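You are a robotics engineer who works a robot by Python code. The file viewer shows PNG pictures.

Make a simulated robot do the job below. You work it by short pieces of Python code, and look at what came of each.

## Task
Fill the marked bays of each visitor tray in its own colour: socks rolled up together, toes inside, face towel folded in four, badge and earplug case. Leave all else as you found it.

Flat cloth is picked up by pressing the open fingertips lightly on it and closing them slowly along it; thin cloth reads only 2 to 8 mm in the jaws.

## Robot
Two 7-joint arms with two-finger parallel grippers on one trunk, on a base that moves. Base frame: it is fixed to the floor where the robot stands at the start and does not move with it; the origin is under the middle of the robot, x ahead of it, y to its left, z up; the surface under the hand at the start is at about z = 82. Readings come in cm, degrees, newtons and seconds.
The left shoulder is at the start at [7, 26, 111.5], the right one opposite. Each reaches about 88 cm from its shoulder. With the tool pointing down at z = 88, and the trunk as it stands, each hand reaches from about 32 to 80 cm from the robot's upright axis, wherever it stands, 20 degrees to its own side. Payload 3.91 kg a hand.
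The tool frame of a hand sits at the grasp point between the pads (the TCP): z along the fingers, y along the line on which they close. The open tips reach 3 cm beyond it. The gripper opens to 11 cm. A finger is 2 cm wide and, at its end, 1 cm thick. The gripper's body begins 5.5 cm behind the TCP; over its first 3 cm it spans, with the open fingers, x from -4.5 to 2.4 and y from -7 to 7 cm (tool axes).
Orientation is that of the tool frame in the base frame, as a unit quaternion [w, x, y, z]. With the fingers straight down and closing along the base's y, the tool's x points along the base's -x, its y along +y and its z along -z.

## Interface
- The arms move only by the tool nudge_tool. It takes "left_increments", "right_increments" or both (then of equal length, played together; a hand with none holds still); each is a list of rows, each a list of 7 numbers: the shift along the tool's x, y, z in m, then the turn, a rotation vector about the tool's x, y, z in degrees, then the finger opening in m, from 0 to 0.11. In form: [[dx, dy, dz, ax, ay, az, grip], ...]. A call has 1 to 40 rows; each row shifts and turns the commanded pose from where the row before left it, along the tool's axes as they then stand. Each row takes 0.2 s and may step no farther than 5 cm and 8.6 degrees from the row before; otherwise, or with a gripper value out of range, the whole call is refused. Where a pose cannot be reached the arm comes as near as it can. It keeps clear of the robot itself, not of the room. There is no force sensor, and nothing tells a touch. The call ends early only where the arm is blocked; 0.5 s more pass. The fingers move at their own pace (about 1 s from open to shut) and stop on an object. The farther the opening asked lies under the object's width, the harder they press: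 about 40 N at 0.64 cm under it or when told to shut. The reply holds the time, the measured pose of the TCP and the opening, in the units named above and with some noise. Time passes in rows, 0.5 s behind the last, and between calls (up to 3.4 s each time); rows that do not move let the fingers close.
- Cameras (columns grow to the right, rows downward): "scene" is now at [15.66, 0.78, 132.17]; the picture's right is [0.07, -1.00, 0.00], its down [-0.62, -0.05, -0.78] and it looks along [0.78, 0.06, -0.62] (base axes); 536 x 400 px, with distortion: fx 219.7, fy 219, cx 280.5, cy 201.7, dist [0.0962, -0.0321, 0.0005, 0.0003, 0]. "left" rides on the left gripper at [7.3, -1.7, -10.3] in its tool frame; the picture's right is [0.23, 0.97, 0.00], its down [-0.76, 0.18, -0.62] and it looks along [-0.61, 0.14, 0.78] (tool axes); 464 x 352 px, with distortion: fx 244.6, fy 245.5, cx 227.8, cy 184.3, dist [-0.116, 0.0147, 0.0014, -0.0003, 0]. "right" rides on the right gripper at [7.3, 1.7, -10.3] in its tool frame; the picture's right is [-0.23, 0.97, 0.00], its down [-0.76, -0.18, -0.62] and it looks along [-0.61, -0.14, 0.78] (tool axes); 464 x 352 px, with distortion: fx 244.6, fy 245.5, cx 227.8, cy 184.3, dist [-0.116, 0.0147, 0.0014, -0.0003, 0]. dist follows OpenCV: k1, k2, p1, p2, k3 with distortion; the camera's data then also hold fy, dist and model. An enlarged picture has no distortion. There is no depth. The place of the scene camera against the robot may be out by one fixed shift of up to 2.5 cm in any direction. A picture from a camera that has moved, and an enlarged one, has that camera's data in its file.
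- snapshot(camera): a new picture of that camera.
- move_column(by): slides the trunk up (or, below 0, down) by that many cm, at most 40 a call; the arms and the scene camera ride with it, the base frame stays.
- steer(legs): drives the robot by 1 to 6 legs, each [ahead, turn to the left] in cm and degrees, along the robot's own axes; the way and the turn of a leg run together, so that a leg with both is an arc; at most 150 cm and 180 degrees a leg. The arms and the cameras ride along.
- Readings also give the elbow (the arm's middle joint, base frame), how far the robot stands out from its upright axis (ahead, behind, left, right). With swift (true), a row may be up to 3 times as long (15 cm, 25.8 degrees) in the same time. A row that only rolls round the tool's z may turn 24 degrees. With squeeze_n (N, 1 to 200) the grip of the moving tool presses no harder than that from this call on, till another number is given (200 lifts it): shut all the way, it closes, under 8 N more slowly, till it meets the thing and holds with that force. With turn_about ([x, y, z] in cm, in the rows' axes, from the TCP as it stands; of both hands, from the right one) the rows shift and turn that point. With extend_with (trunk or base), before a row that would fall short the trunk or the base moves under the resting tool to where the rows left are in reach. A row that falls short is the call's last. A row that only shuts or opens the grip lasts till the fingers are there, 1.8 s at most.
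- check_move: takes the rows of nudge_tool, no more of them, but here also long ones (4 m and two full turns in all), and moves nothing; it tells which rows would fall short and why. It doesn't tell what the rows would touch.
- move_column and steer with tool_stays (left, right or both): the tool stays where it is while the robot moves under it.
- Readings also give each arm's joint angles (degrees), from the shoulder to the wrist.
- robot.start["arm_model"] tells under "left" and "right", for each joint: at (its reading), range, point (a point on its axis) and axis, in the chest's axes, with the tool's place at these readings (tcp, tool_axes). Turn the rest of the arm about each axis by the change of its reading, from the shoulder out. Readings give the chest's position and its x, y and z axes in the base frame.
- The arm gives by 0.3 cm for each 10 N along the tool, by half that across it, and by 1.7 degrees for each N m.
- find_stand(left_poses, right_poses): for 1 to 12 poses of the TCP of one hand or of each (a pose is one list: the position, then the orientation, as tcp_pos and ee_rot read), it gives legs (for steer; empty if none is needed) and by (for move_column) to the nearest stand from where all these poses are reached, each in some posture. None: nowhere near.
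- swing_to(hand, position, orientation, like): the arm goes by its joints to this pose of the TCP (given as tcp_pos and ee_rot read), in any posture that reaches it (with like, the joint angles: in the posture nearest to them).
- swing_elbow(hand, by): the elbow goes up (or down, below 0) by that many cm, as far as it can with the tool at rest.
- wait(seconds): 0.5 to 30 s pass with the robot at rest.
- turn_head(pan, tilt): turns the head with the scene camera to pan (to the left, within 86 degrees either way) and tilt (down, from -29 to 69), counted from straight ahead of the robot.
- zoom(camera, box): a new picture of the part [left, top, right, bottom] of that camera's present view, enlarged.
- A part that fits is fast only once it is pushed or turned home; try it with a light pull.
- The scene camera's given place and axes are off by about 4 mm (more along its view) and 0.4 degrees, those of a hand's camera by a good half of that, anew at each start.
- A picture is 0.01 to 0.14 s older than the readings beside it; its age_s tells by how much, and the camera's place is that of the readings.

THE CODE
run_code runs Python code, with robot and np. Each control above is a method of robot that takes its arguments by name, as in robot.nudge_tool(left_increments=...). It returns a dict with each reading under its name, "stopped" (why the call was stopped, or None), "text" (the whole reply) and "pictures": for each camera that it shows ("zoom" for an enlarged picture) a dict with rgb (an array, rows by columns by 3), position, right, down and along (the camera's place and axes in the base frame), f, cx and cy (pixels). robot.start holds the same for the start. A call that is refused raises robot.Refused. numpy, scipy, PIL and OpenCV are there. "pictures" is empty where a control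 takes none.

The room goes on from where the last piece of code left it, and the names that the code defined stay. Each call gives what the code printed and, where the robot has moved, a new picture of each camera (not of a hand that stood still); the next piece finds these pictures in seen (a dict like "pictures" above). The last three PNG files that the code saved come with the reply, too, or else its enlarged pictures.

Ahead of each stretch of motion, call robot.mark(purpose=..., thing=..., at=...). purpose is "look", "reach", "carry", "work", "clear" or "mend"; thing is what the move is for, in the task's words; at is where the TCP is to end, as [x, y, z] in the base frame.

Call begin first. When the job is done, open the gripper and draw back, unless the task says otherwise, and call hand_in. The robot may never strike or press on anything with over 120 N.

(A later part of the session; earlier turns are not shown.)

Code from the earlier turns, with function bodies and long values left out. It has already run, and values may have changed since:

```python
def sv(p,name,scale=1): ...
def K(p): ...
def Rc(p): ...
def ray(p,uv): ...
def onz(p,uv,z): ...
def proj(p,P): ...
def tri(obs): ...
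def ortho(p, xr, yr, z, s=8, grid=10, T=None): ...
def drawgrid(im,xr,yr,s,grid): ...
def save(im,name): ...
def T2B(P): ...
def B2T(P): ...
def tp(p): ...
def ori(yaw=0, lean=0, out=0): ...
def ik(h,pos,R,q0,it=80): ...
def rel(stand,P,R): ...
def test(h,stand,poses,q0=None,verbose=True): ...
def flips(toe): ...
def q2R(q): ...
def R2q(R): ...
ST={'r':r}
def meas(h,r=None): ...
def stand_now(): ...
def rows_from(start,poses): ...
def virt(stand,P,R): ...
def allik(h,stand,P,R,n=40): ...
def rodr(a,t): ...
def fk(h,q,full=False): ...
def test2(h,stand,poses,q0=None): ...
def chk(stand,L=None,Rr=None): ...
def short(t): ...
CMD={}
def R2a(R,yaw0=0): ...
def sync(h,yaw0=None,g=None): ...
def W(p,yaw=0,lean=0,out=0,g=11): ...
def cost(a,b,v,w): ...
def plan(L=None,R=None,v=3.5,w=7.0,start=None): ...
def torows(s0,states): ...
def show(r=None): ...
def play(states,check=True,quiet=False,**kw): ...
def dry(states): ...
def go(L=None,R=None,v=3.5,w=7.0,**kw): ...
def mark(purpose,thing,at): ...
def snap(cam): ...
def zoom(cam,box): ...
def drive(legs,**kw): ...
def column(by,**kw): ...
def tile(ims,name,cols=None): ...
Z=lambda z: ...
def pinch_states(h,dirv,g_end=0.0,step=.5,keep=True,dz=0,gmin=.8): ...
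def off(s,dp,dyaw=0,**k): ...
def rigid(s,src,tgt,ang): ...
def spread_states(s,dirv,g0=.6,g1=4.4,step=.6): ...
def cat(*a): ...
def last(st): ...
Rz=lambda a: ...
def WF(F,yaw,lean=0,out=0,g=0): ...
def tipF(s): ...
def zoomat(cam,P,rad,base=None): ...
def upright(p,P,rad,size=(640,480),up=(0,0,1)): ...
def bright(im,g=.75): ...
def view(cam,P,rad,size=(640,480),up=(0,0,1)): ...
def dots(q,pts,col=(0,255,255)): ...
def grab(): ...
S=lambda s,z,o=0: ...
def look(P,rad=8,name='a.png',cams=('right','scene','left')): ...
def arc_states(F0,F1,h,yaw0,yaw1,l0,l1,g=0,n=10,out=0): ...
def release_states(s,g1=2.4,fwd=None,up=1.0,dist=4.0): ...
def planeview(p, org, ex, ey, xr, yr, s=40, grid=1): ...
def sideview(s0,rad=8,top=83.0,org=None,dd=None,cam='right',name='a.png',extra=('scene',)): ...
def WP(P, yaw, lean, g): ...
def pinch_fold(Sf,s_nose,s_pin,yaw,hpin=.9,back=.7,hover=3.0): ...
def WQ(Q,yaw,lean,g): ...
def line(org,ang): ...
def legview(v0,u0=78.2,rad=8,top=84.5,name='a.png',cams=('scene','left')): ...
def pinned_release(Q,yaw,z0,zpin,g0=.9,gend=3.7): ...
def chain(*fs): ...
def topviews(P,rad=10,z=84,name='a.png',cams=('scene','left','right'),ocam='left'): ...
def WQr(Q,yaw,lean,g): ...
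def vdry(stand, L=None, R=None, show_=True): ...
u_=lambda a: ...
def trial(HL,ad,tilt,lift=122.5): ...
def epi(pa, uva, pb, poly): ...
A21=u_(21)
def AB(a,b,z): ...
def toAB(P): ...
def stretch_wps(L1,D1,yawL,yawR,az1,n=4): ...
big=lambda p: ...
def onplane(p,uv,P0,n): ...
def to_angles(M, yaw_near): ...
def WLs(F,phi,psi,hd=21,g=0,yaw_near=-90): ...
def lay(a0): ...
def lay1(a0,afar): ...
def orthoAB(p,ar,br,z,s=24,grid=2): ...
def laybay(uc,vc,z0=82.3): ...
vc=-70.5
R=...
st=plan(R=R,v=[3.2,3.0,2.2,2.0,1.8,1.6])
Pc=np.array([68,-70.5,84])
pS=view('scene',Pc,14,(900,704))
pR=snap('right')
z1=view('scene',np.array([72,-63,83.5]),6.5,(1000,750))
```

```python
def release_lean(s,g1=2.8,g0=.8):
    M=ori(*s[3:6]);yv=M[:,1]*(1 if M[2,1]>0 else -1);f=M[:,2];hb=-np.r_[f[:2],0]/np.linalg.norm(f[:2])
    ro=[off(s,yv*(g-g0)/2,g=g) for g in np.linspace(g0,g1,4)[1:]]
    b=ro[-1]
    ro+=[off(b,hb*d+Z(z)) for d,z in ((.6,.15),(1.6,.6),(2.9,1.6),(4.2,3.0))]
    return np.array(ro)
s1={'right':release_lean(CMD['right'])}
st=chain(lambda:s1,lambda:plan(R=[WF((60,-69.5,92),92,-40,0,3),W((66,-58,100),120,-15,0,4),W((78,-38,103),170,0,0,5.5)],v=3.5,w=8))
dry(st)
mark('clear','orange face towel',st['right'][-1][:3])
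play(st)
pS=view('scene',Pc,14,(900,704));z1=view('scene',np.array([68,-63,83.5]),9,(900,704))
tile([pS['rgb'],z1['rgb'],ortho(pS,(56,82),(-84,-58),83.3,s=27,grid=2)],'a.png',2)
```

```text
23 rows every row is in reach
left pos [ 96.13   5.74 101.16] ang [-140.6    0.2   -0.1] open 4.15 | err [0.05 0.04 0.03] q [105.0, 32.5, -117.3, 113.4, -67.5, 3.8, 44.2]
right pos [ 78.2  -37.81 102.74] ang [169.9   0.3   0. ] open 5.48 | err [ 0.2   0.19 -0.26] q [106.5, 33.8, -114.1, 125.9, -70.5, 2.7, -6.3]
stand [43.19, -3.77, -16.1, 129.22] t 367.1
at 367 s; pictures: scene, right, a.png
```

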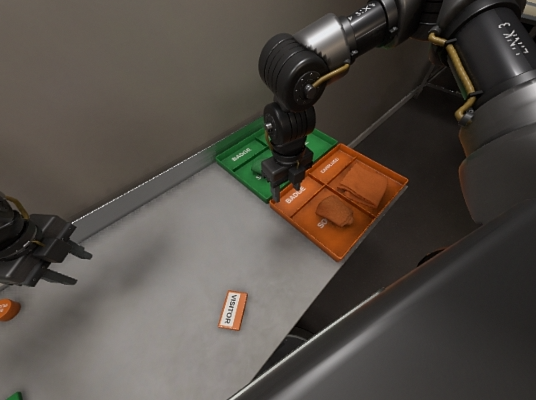

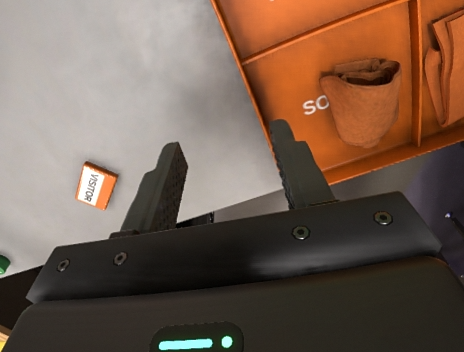

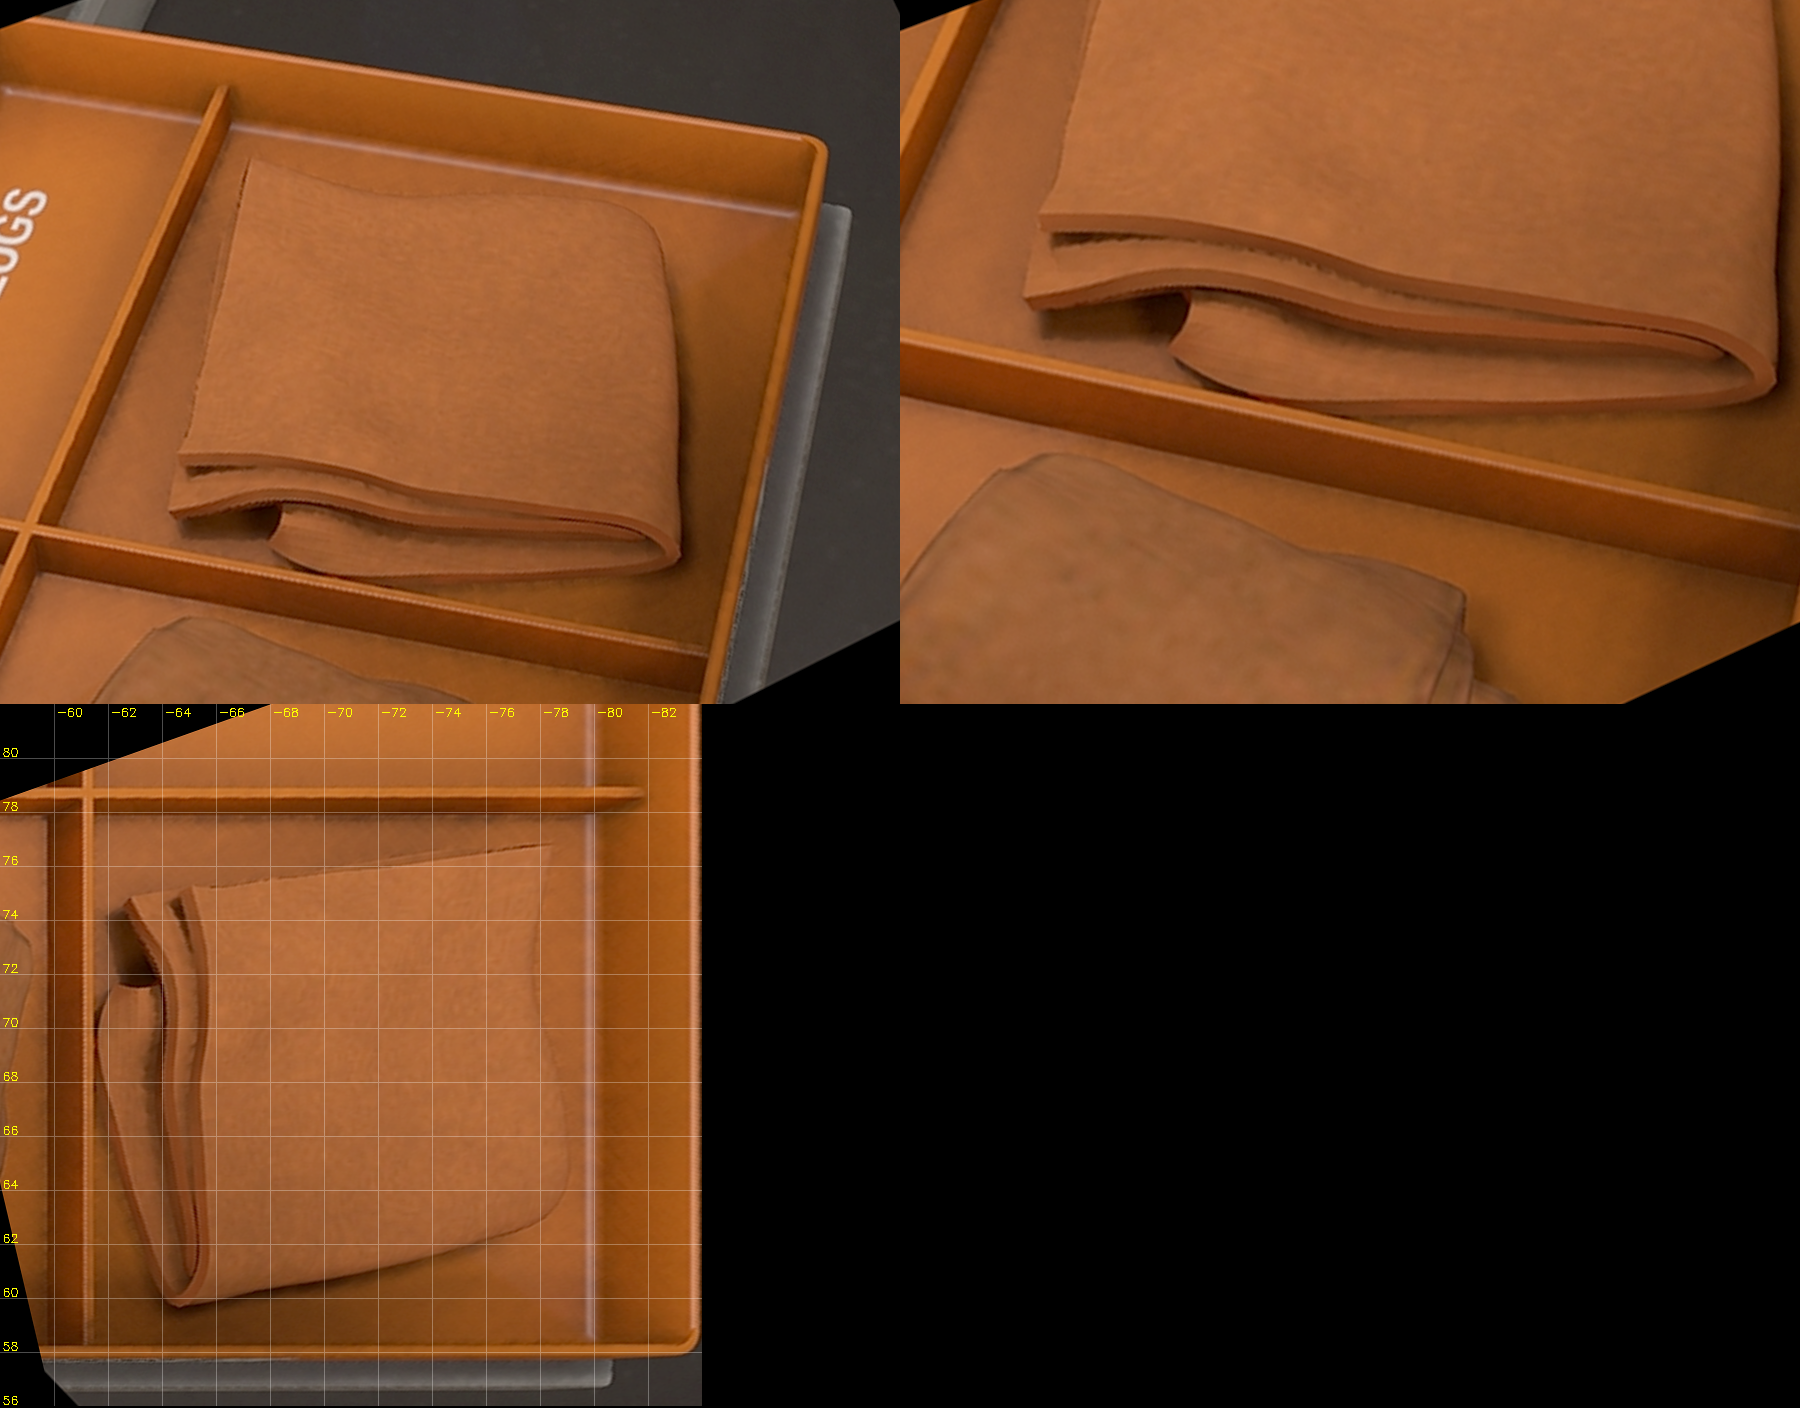

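```python
z1=view('right',np.array([70,-61,83.5]),10,(1000,750));sv(z1,'a.png')
```

```text
at 367 s; pictures: a.png
```

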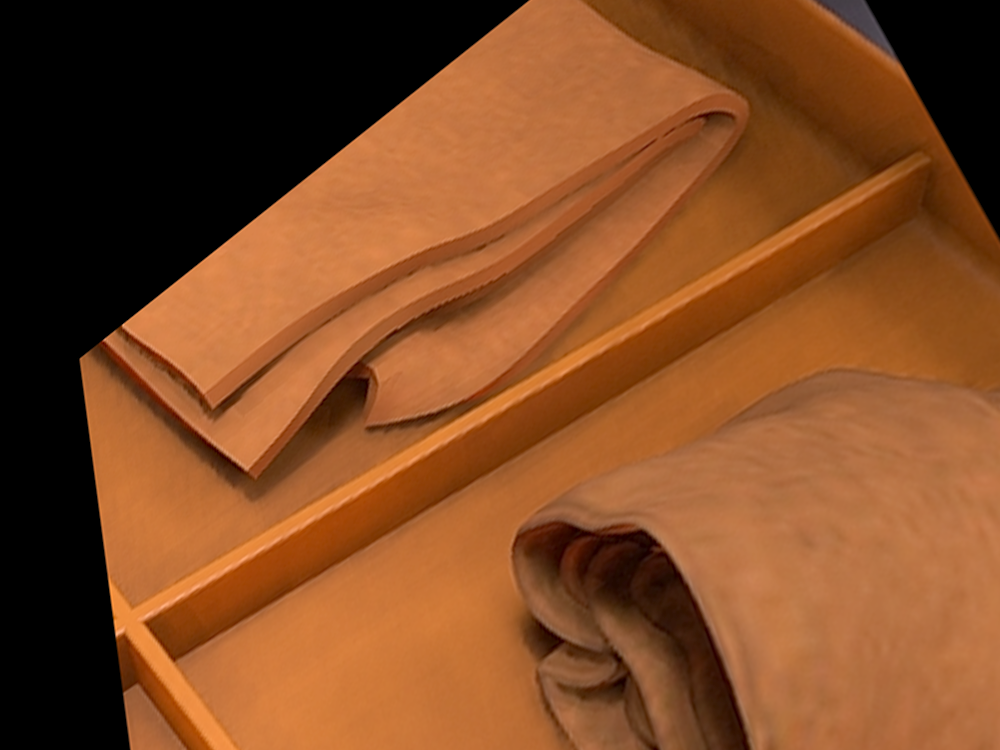

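```python
mark('reach','green face towel',[79.5,35.8,101])
drive([[0,38]])
ST['r']=robot.turn_head(pan=14,tilt=48)
Pc=np.array([99,55,83.])
pS=view('scene',Pc,17,(1000,800));pL=snap('left')
tile([pS['rgb'],ortho(pS,(84,116),(38,72),82.8,s=25,grid=2),big(pL)],'a.png',2)
```

```text
left pos [ 79.56  35.93 101.02] ang [-103.2    0.4   -0.1] open 4.15 | err [0. 0. 0.] q [105.0, 32.5, -117.2, 113.3, -67.6, 3.8, 44.1]
right pos [ 91.56  -9.6  102.92] ang [207.7  -0.    0.2] open 5.48 | err [0. 0. 0.] q [106.4, 34.0, -114.0, 125.9, -70.4, 2.7, -6.9]
stand [43.27, -3.79, 21.4, 129.07] t 369.7
at 371 s; pictures: scene, right, left, a.png
```

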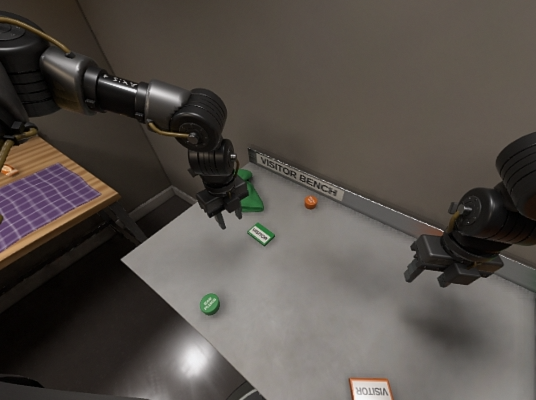

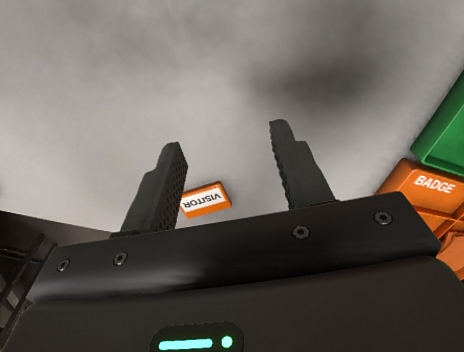

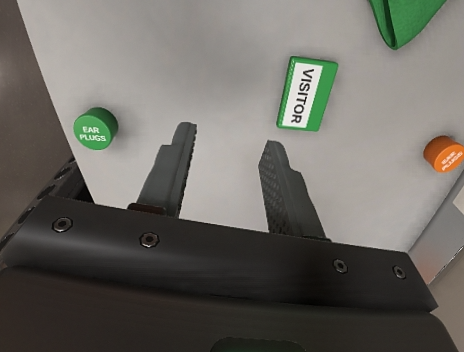

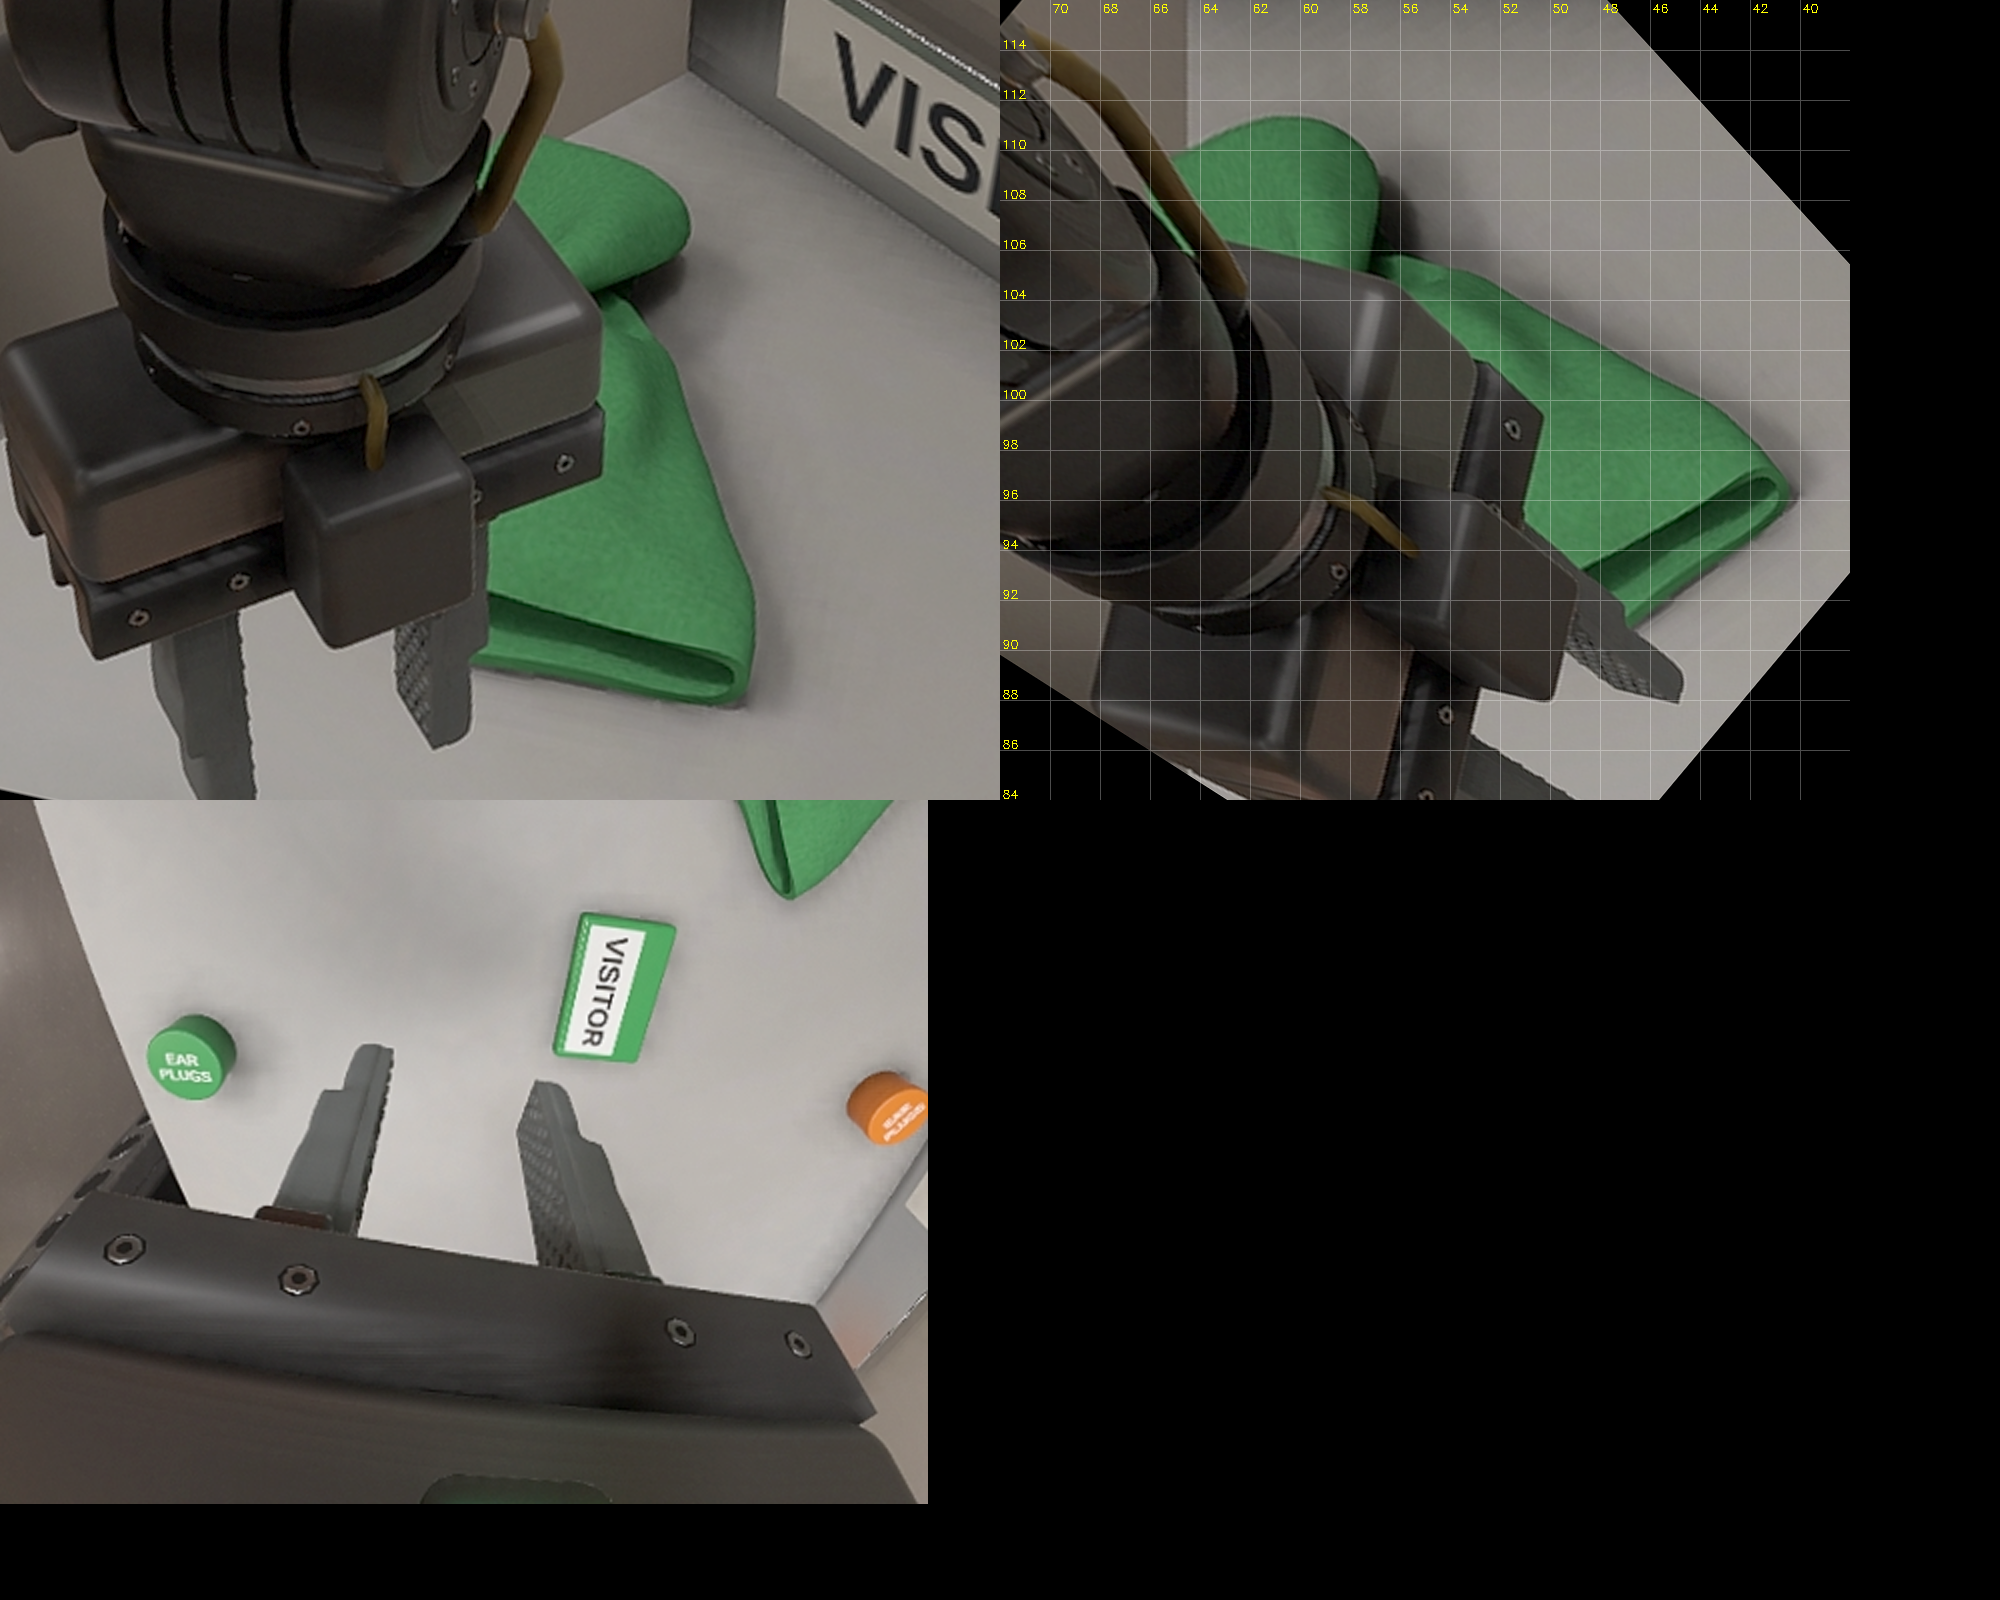

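```python
G1=np.array([89.5,55.7,0]);dg=u_(-13)
for out,lean in ((0,0),(-6,0),(-10,0),(0,4)):
    P=G1+4.6*dg+Z(82.2)
    st=plan(L=[WF(P+Z(8),-103,lean,out,4.2),WF(P,-103,lean,out,4.2),WF(P+Z(12)-A21*3,-103,lean,out,4.2)]);print(out,lean,end=' ');dry(st)
print(stand_now())
```

```text
0 0 16 rows left hand would fall short: row 11 (row 11: joint 3 at its end; short by 1.1 cm and 0.0 degrees; another posture of the arm reaches the last pose)
-6 0 16 rows every row is in reach
-10 0 15 rows every row is in reach
0 4 16 rows every row is in reach
(np.float64(43.34), np.float64(-3.85), 21.4, np.float64(129.11))
at 371 s; pictures: scene
```

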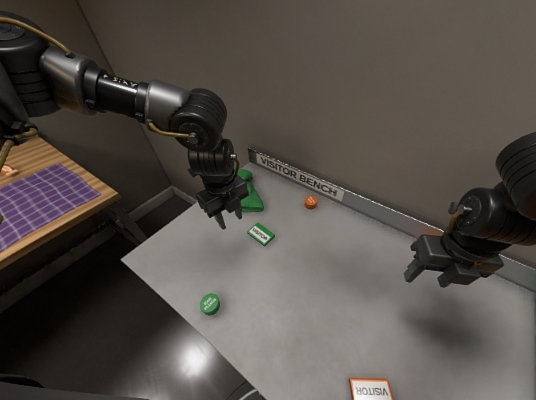

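```python
P=G1+4.4*dg+Z(82.2)
wp=[WF(P+Z(8.5),-103,0,-6,4.2)]
mark('reach','green face towel',wp[-1][:3])
go(L=wp)
pL=snap('left');pS=view('scene',np.array([96,54,83.]),13,(928,704))
tile([big(pL),pS['rgb'],bright(ortho(pL,(84,108),(40,68),82.6,s=30,grid=2))],'a.png',2)
```

```text
left pos [93.65 54.42 93.95] ang [-103.3   -0.    -5.8] open 4.15 | err [-0.07  0.02  0.27] q [91.3, 18.7, -128.8, 44.6, -61.5, 21.2, -2.0]
right pos [ 91.58  -9.75 102.81] ang [207.7  -0.    0.2] open 5.48 | err [ 0.02 -0.16 -0.11] q [106.3, 34.0, -114.1, 125.9, -70.4, 2.5, -6.9]
stand [43.23, -3.75, 21.4, 129.27] t 373.4
at 373 s; pictures: scene, left, a.png
```

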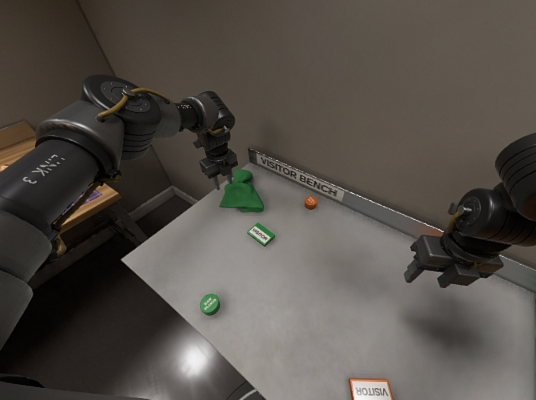

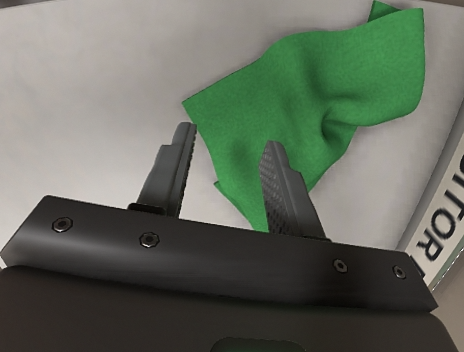

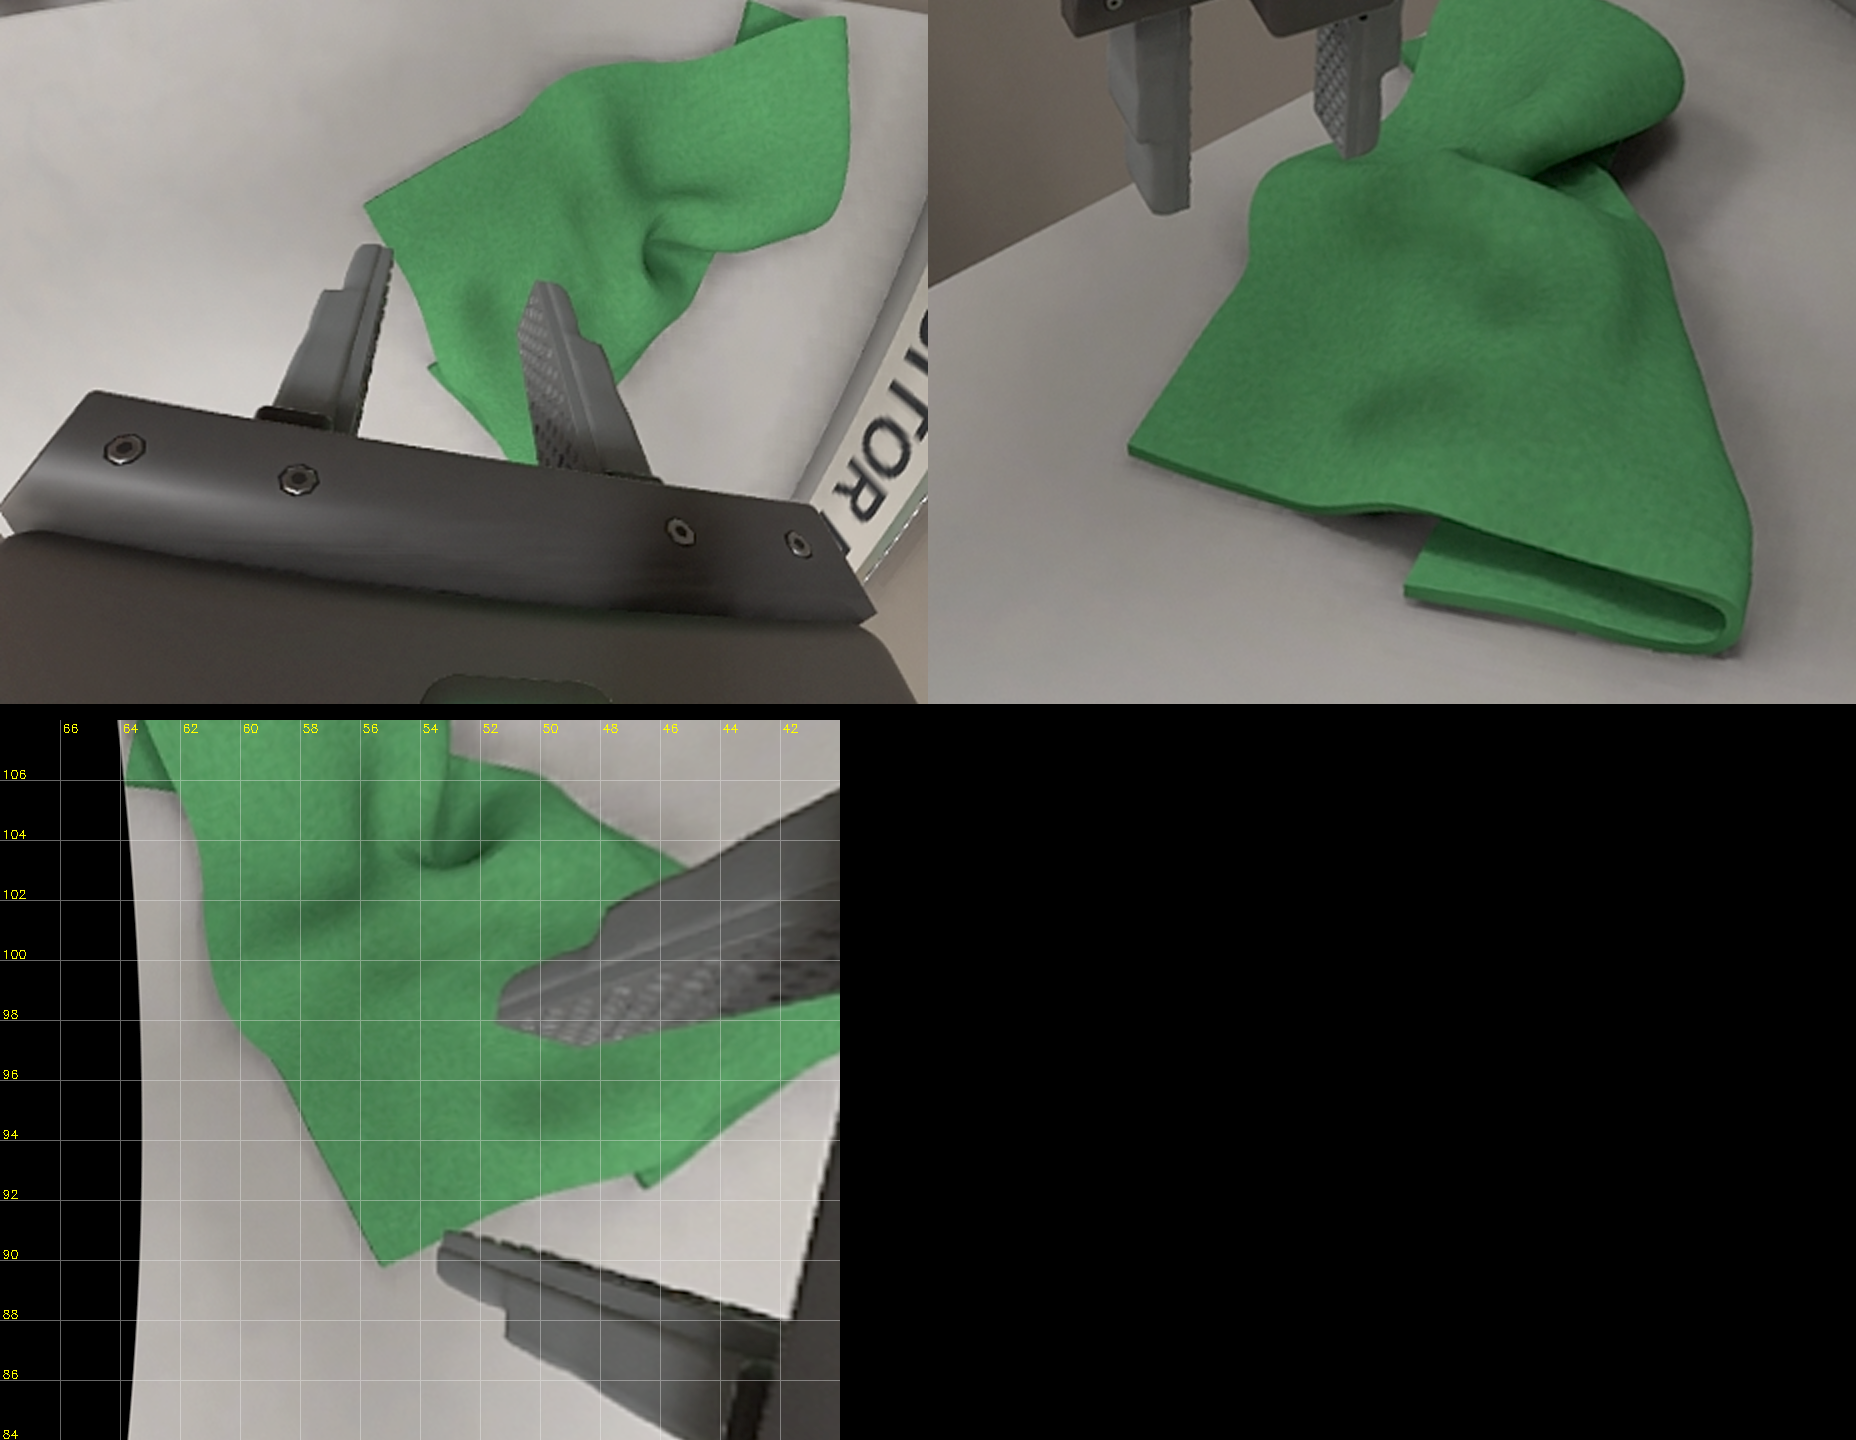

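```python
G1=np.array([89.8,55.25,0]);dg=u_(-18)
P=G1+4.55*dg+Z(82.1)
s1=plan(L=[WF(P+Z(2),-108,0,-6,4.0),WF(P,-108,0,-6,4.0)],v=[2.5,1.0])
st=chain(lambda:s1,lambda:{'left':pinch_states('left',dg,keep=True,step=.5,gmin=.8)})
dry(st)
mark('reach','green face towel',st['left'][-1][:3])
play(st)
pL=snap('left');pS=view('scene',np.array([95,54,83.]),9,(928,704))
tile([big(pL),pS['rgb']],'a.png',2)
```

```text
16 rows every row is in reach
left pos [95.56 52.88 85.48] ang [-108.1   -0.2   -5.9] open 0.0 | err [ 0.01 -0.17  0.4 ] q [77.2, 5.9, -143.0, 17.9, -50.9, 37.4, -4.8]
right pos [ 91.6   -9.78 102.87] ang [207.7  -0.    0.2] open 5.48 | err [ 0.03 -0.18 -0.05] q [106.4, 34.0, -114.0, 125.9, -70.4, 2.7, -6.9]
stand [43.15, -3.91, 21.4, 129.27] t 381.9
at 382 s; pictures: scene, left, a.png
```

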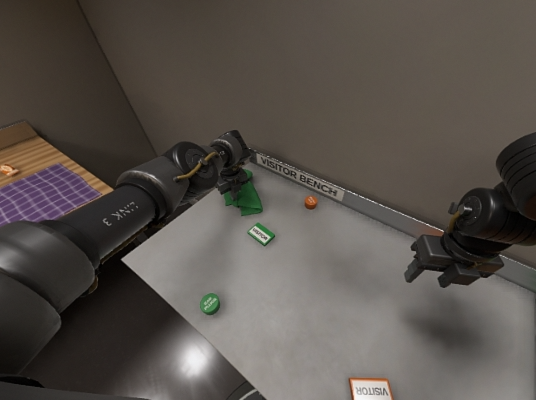

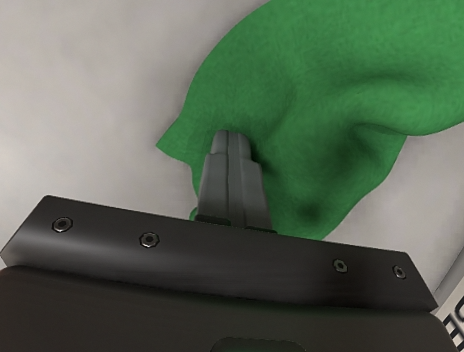

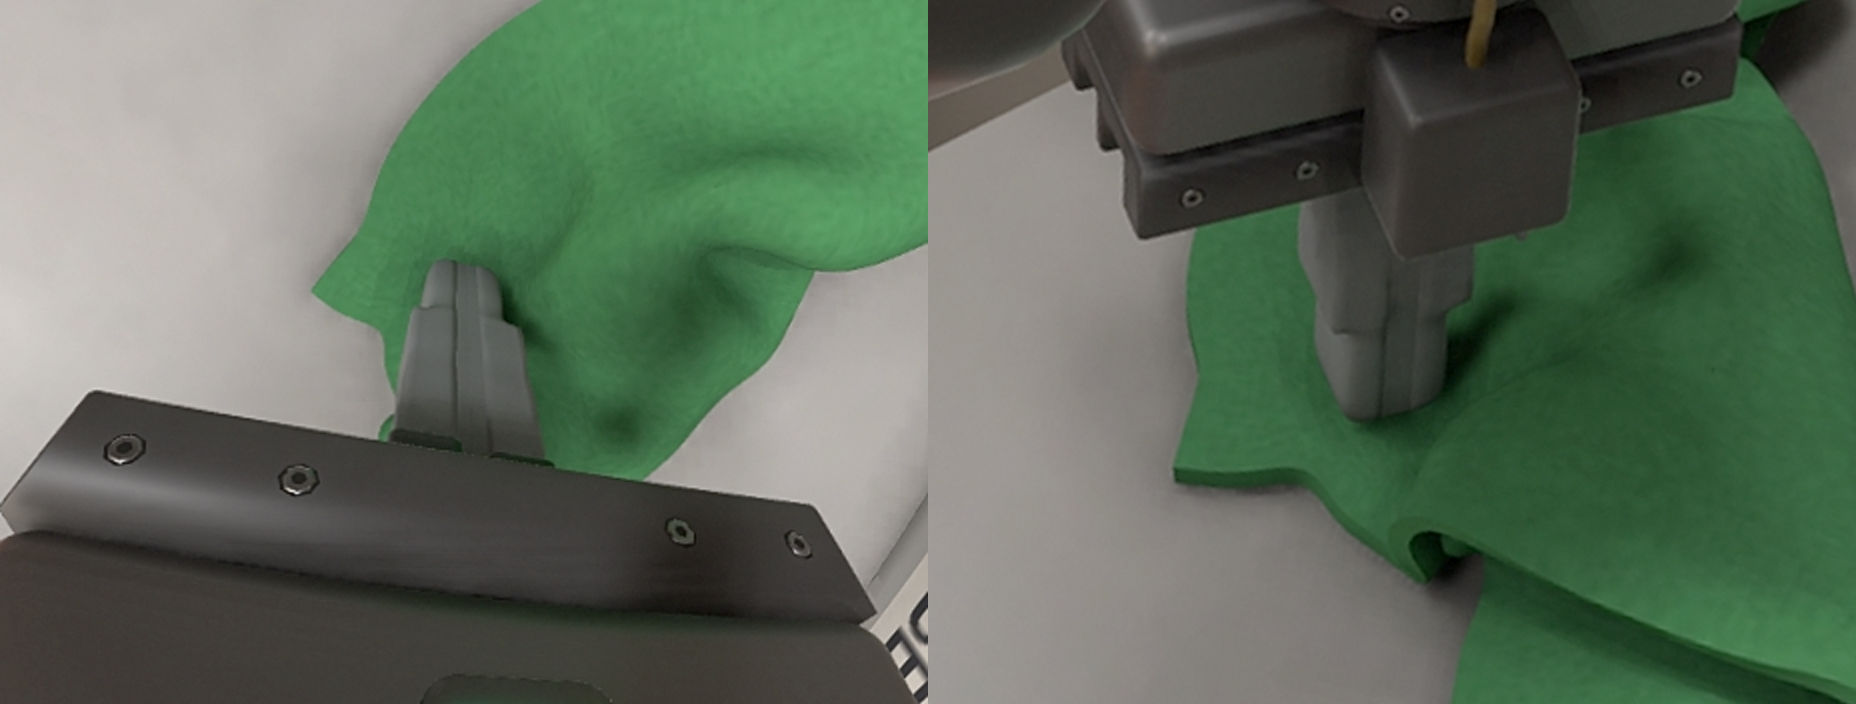

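```python
print(onz(pL,(157,145),82.5),onz(pL,(178,118),82.5),onz(pL,(190,164),82.5),tipF(CMD['left']))
s=CMD['left'];F0=tipF(s)
for out in (-6,-9):
    Fd=F0-Z(.25)
    wp=[WF(Fd,-108,0,out,0),WF(Fd-dg*3.0,-108,0,out,0),WF(Fd-dg*2.9+Z(1.2),-108,0,out,1.0),WF(Fd-dg*1.6+Z(1.2),-108,0,out,4),WF(Fd-dg*1.6-Z(.1),-108,0,out,4)]
    s1=plan(L=wp,v=1.0)
    dry(chain(lambda:s1,lambda:{'left':pinch_states('left',dg,keep=True,step=.5,gmin=.8)}))
```

```text
[91.38688007 53.72297598 82.5       ] [93.01314505 55.266302   82.5       ] [93.20973418 52.19340987 82.5       ] [95.64899758 53.34954548 82.1       ]
19 rows every row is in reach
19 rows every row is in reach
at 382 s; pictures: scene
```

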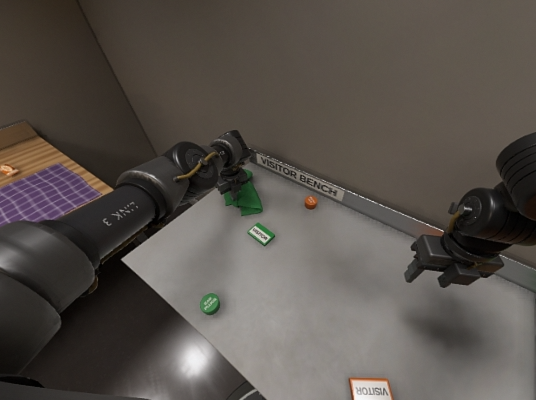

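```python
Fd=F0-Z(.25);dd=u_(-24)
wp=[WF(Fd,-108,0,-6,0),WF(Fd-dd*2.5,-108,0,-6,0),WF(Fd-dd*2.5+Z(1.3),-108,0,-6,0),WF(Fd-dd*2.3+Z(2.0),-108,0,-6,4)]
s1=plan(L=wp,v=.9)
mark('mend','green face towel',wp[-1][:3])
play(s1)
pL=snap('left');pS=view('scene',np.array([94,54,83.]),9,(928,704))
tile([big(pL),pS['rgb'],bright(ortho(pL,(86,102),(46,62),82.5,s=40,grid=1))],'a.png',2)
```

```text
left pos [93.38 53.98 86.97] ang [-108.2   -0.3   -6.4] open 3.99 | err [-0.07 -0.    0.14] q [80.5, 15.4, -119.8, 31.0, -62.2, 15.7, -15.8]
right pos [ 91.64  -9.75 102.86] ang [207.7  -0.    0.2] open 5.48 | err [ 0.07 -0.15 -0.06] q [106.5, 34.0, -114.0, 125.9, -70.4, 2.8, -6.9]
stand [43.23, -3.82, 21.4, 129.02] t 384.1
at 384 s; pictures: scene, left, a.png
```

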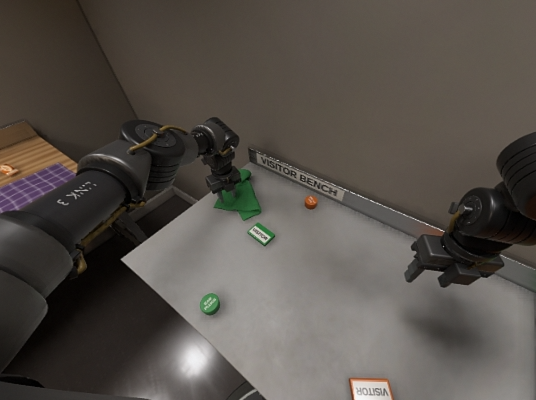

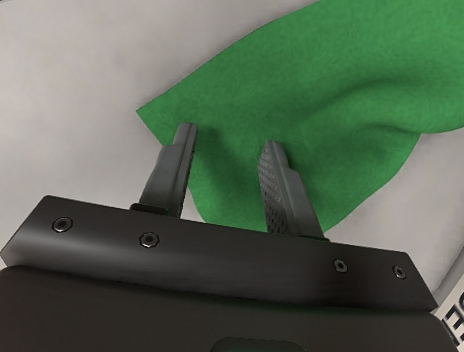

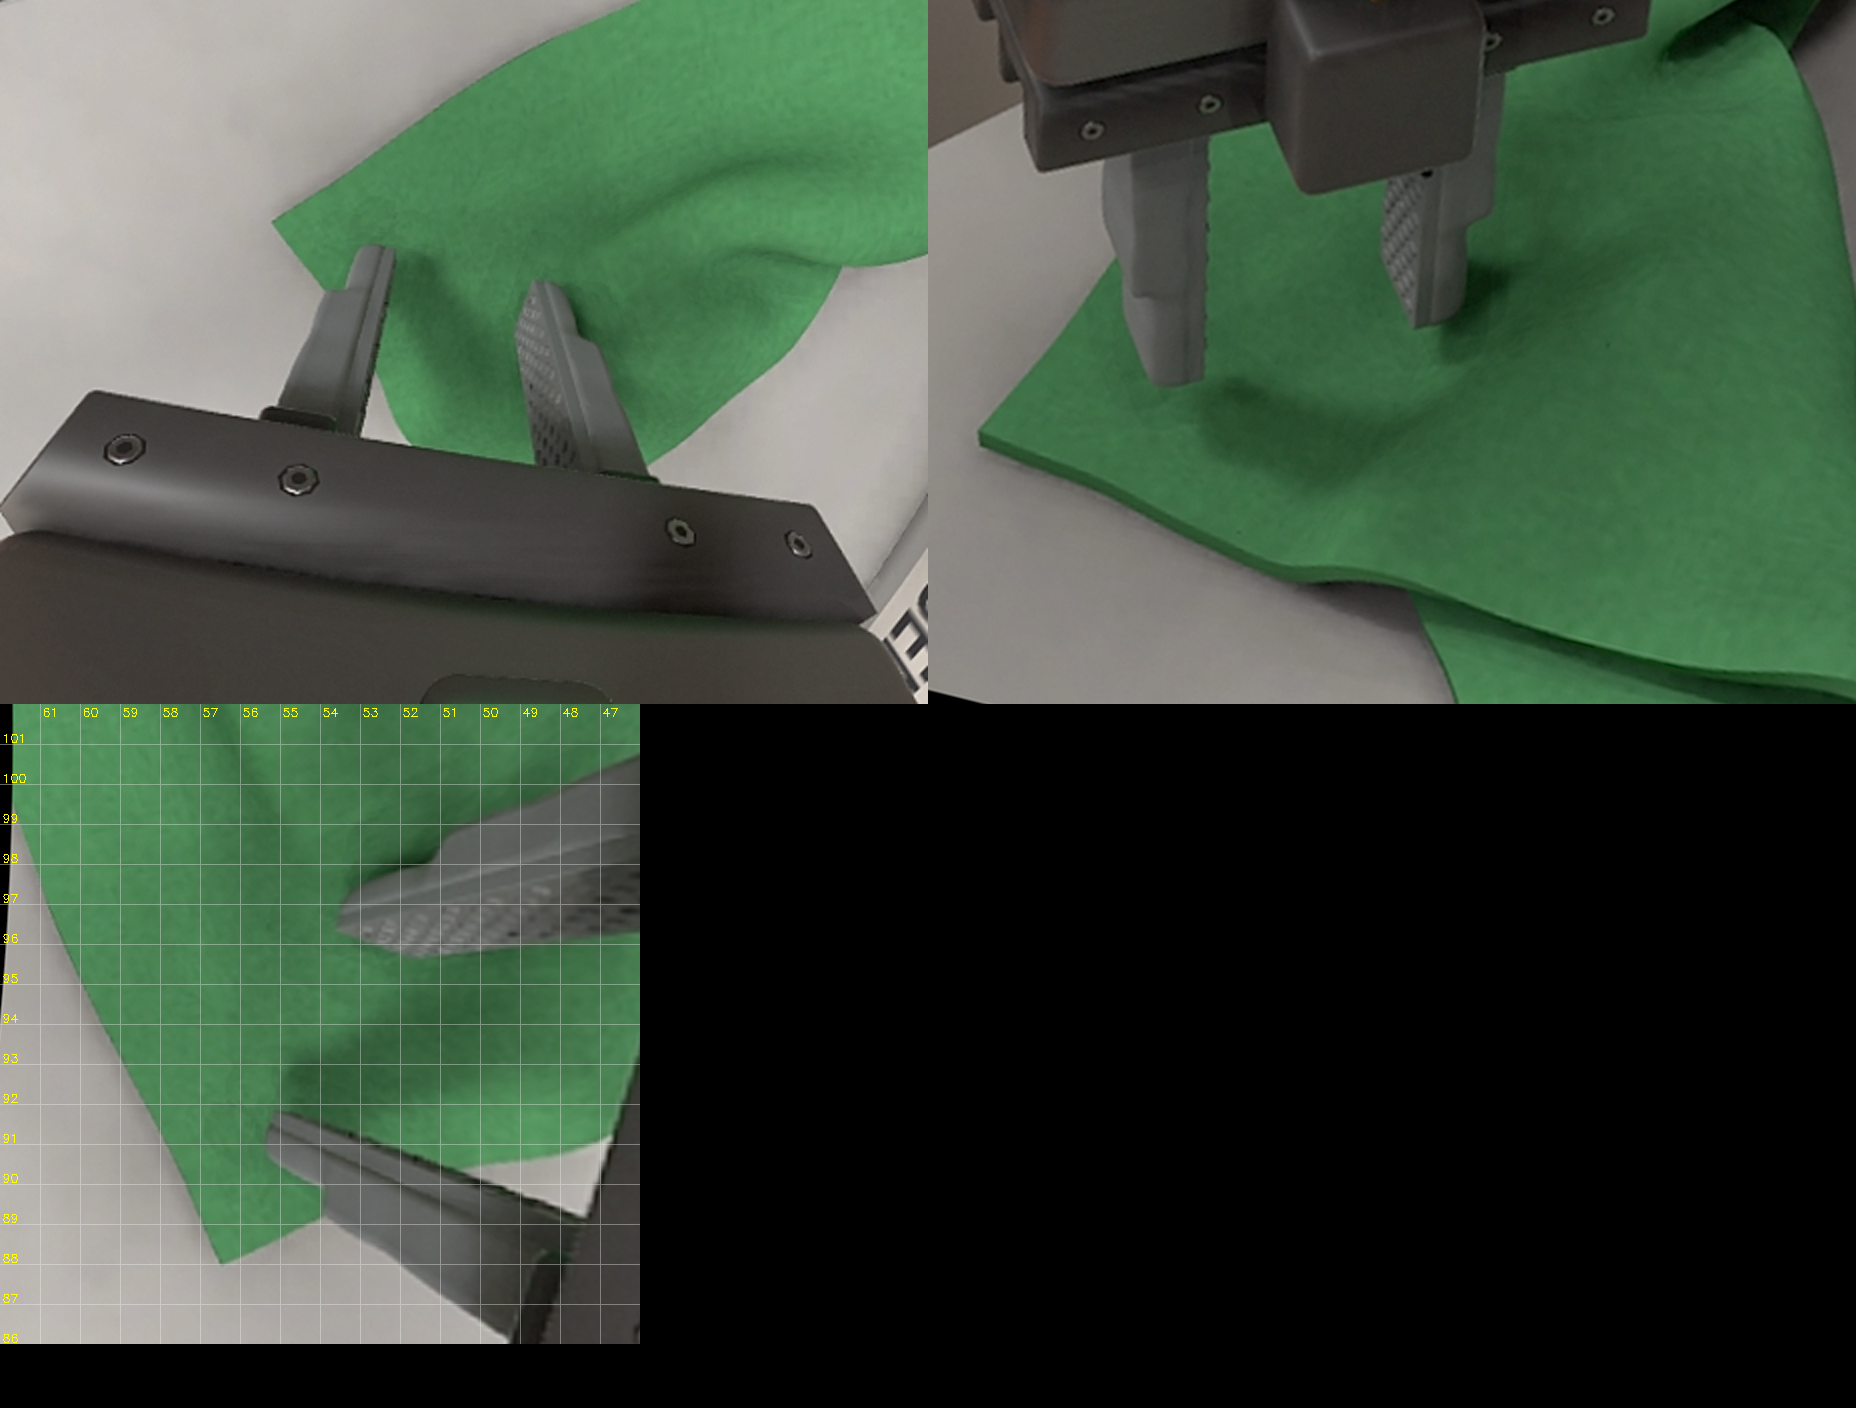

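```python
G1=np.array([88.0,56.45,0]);dg=u_(-20)
P=G1+4.55*dg+Z(81.9)+u_(70)*.15
s1=plan(L=[WF(P+Z(1.2),-110,0,-4,4.0),WF(P,-110,0,-4,4.0)],v=[1.2,.8])
st=chain(lambda:s1,lambda:{'left':pinch_states('left',dg,keep=True,step=.5,gmin=.8,dz=.05)})
dry(st)
mark('mend','green face towel',st['left'][-1][:3])
play(st)
pL=snap('left');pS=view('scene',np.array([93,54,83.]),9,(928,704))
tile([big(pL),pS['rgb']],'a.png',2)
```

```text
14 rows every row is in reach
left pos [93.85 54.19 85.46] ang [-110.    -0.2   -4.4] open 0.01 | err [ 0.09 -0.1   0.52] q [77.0, 9.0, -134.7, 17.9, -56.1, 33.2, -15.1]
right pos [ 91.56  -9.8  102.89] ang [207.7  -0.    0.2] open 5.48 | err [-0.   -0.2  -0.03] q [106.5, 34.0, -114.0, 125.9, -70.4, 2.8, -6.9]
stand [43.2, -3.87, 21.4, 129.22] t 392.0
at 392 s; pictures: scene, left, a.png
```

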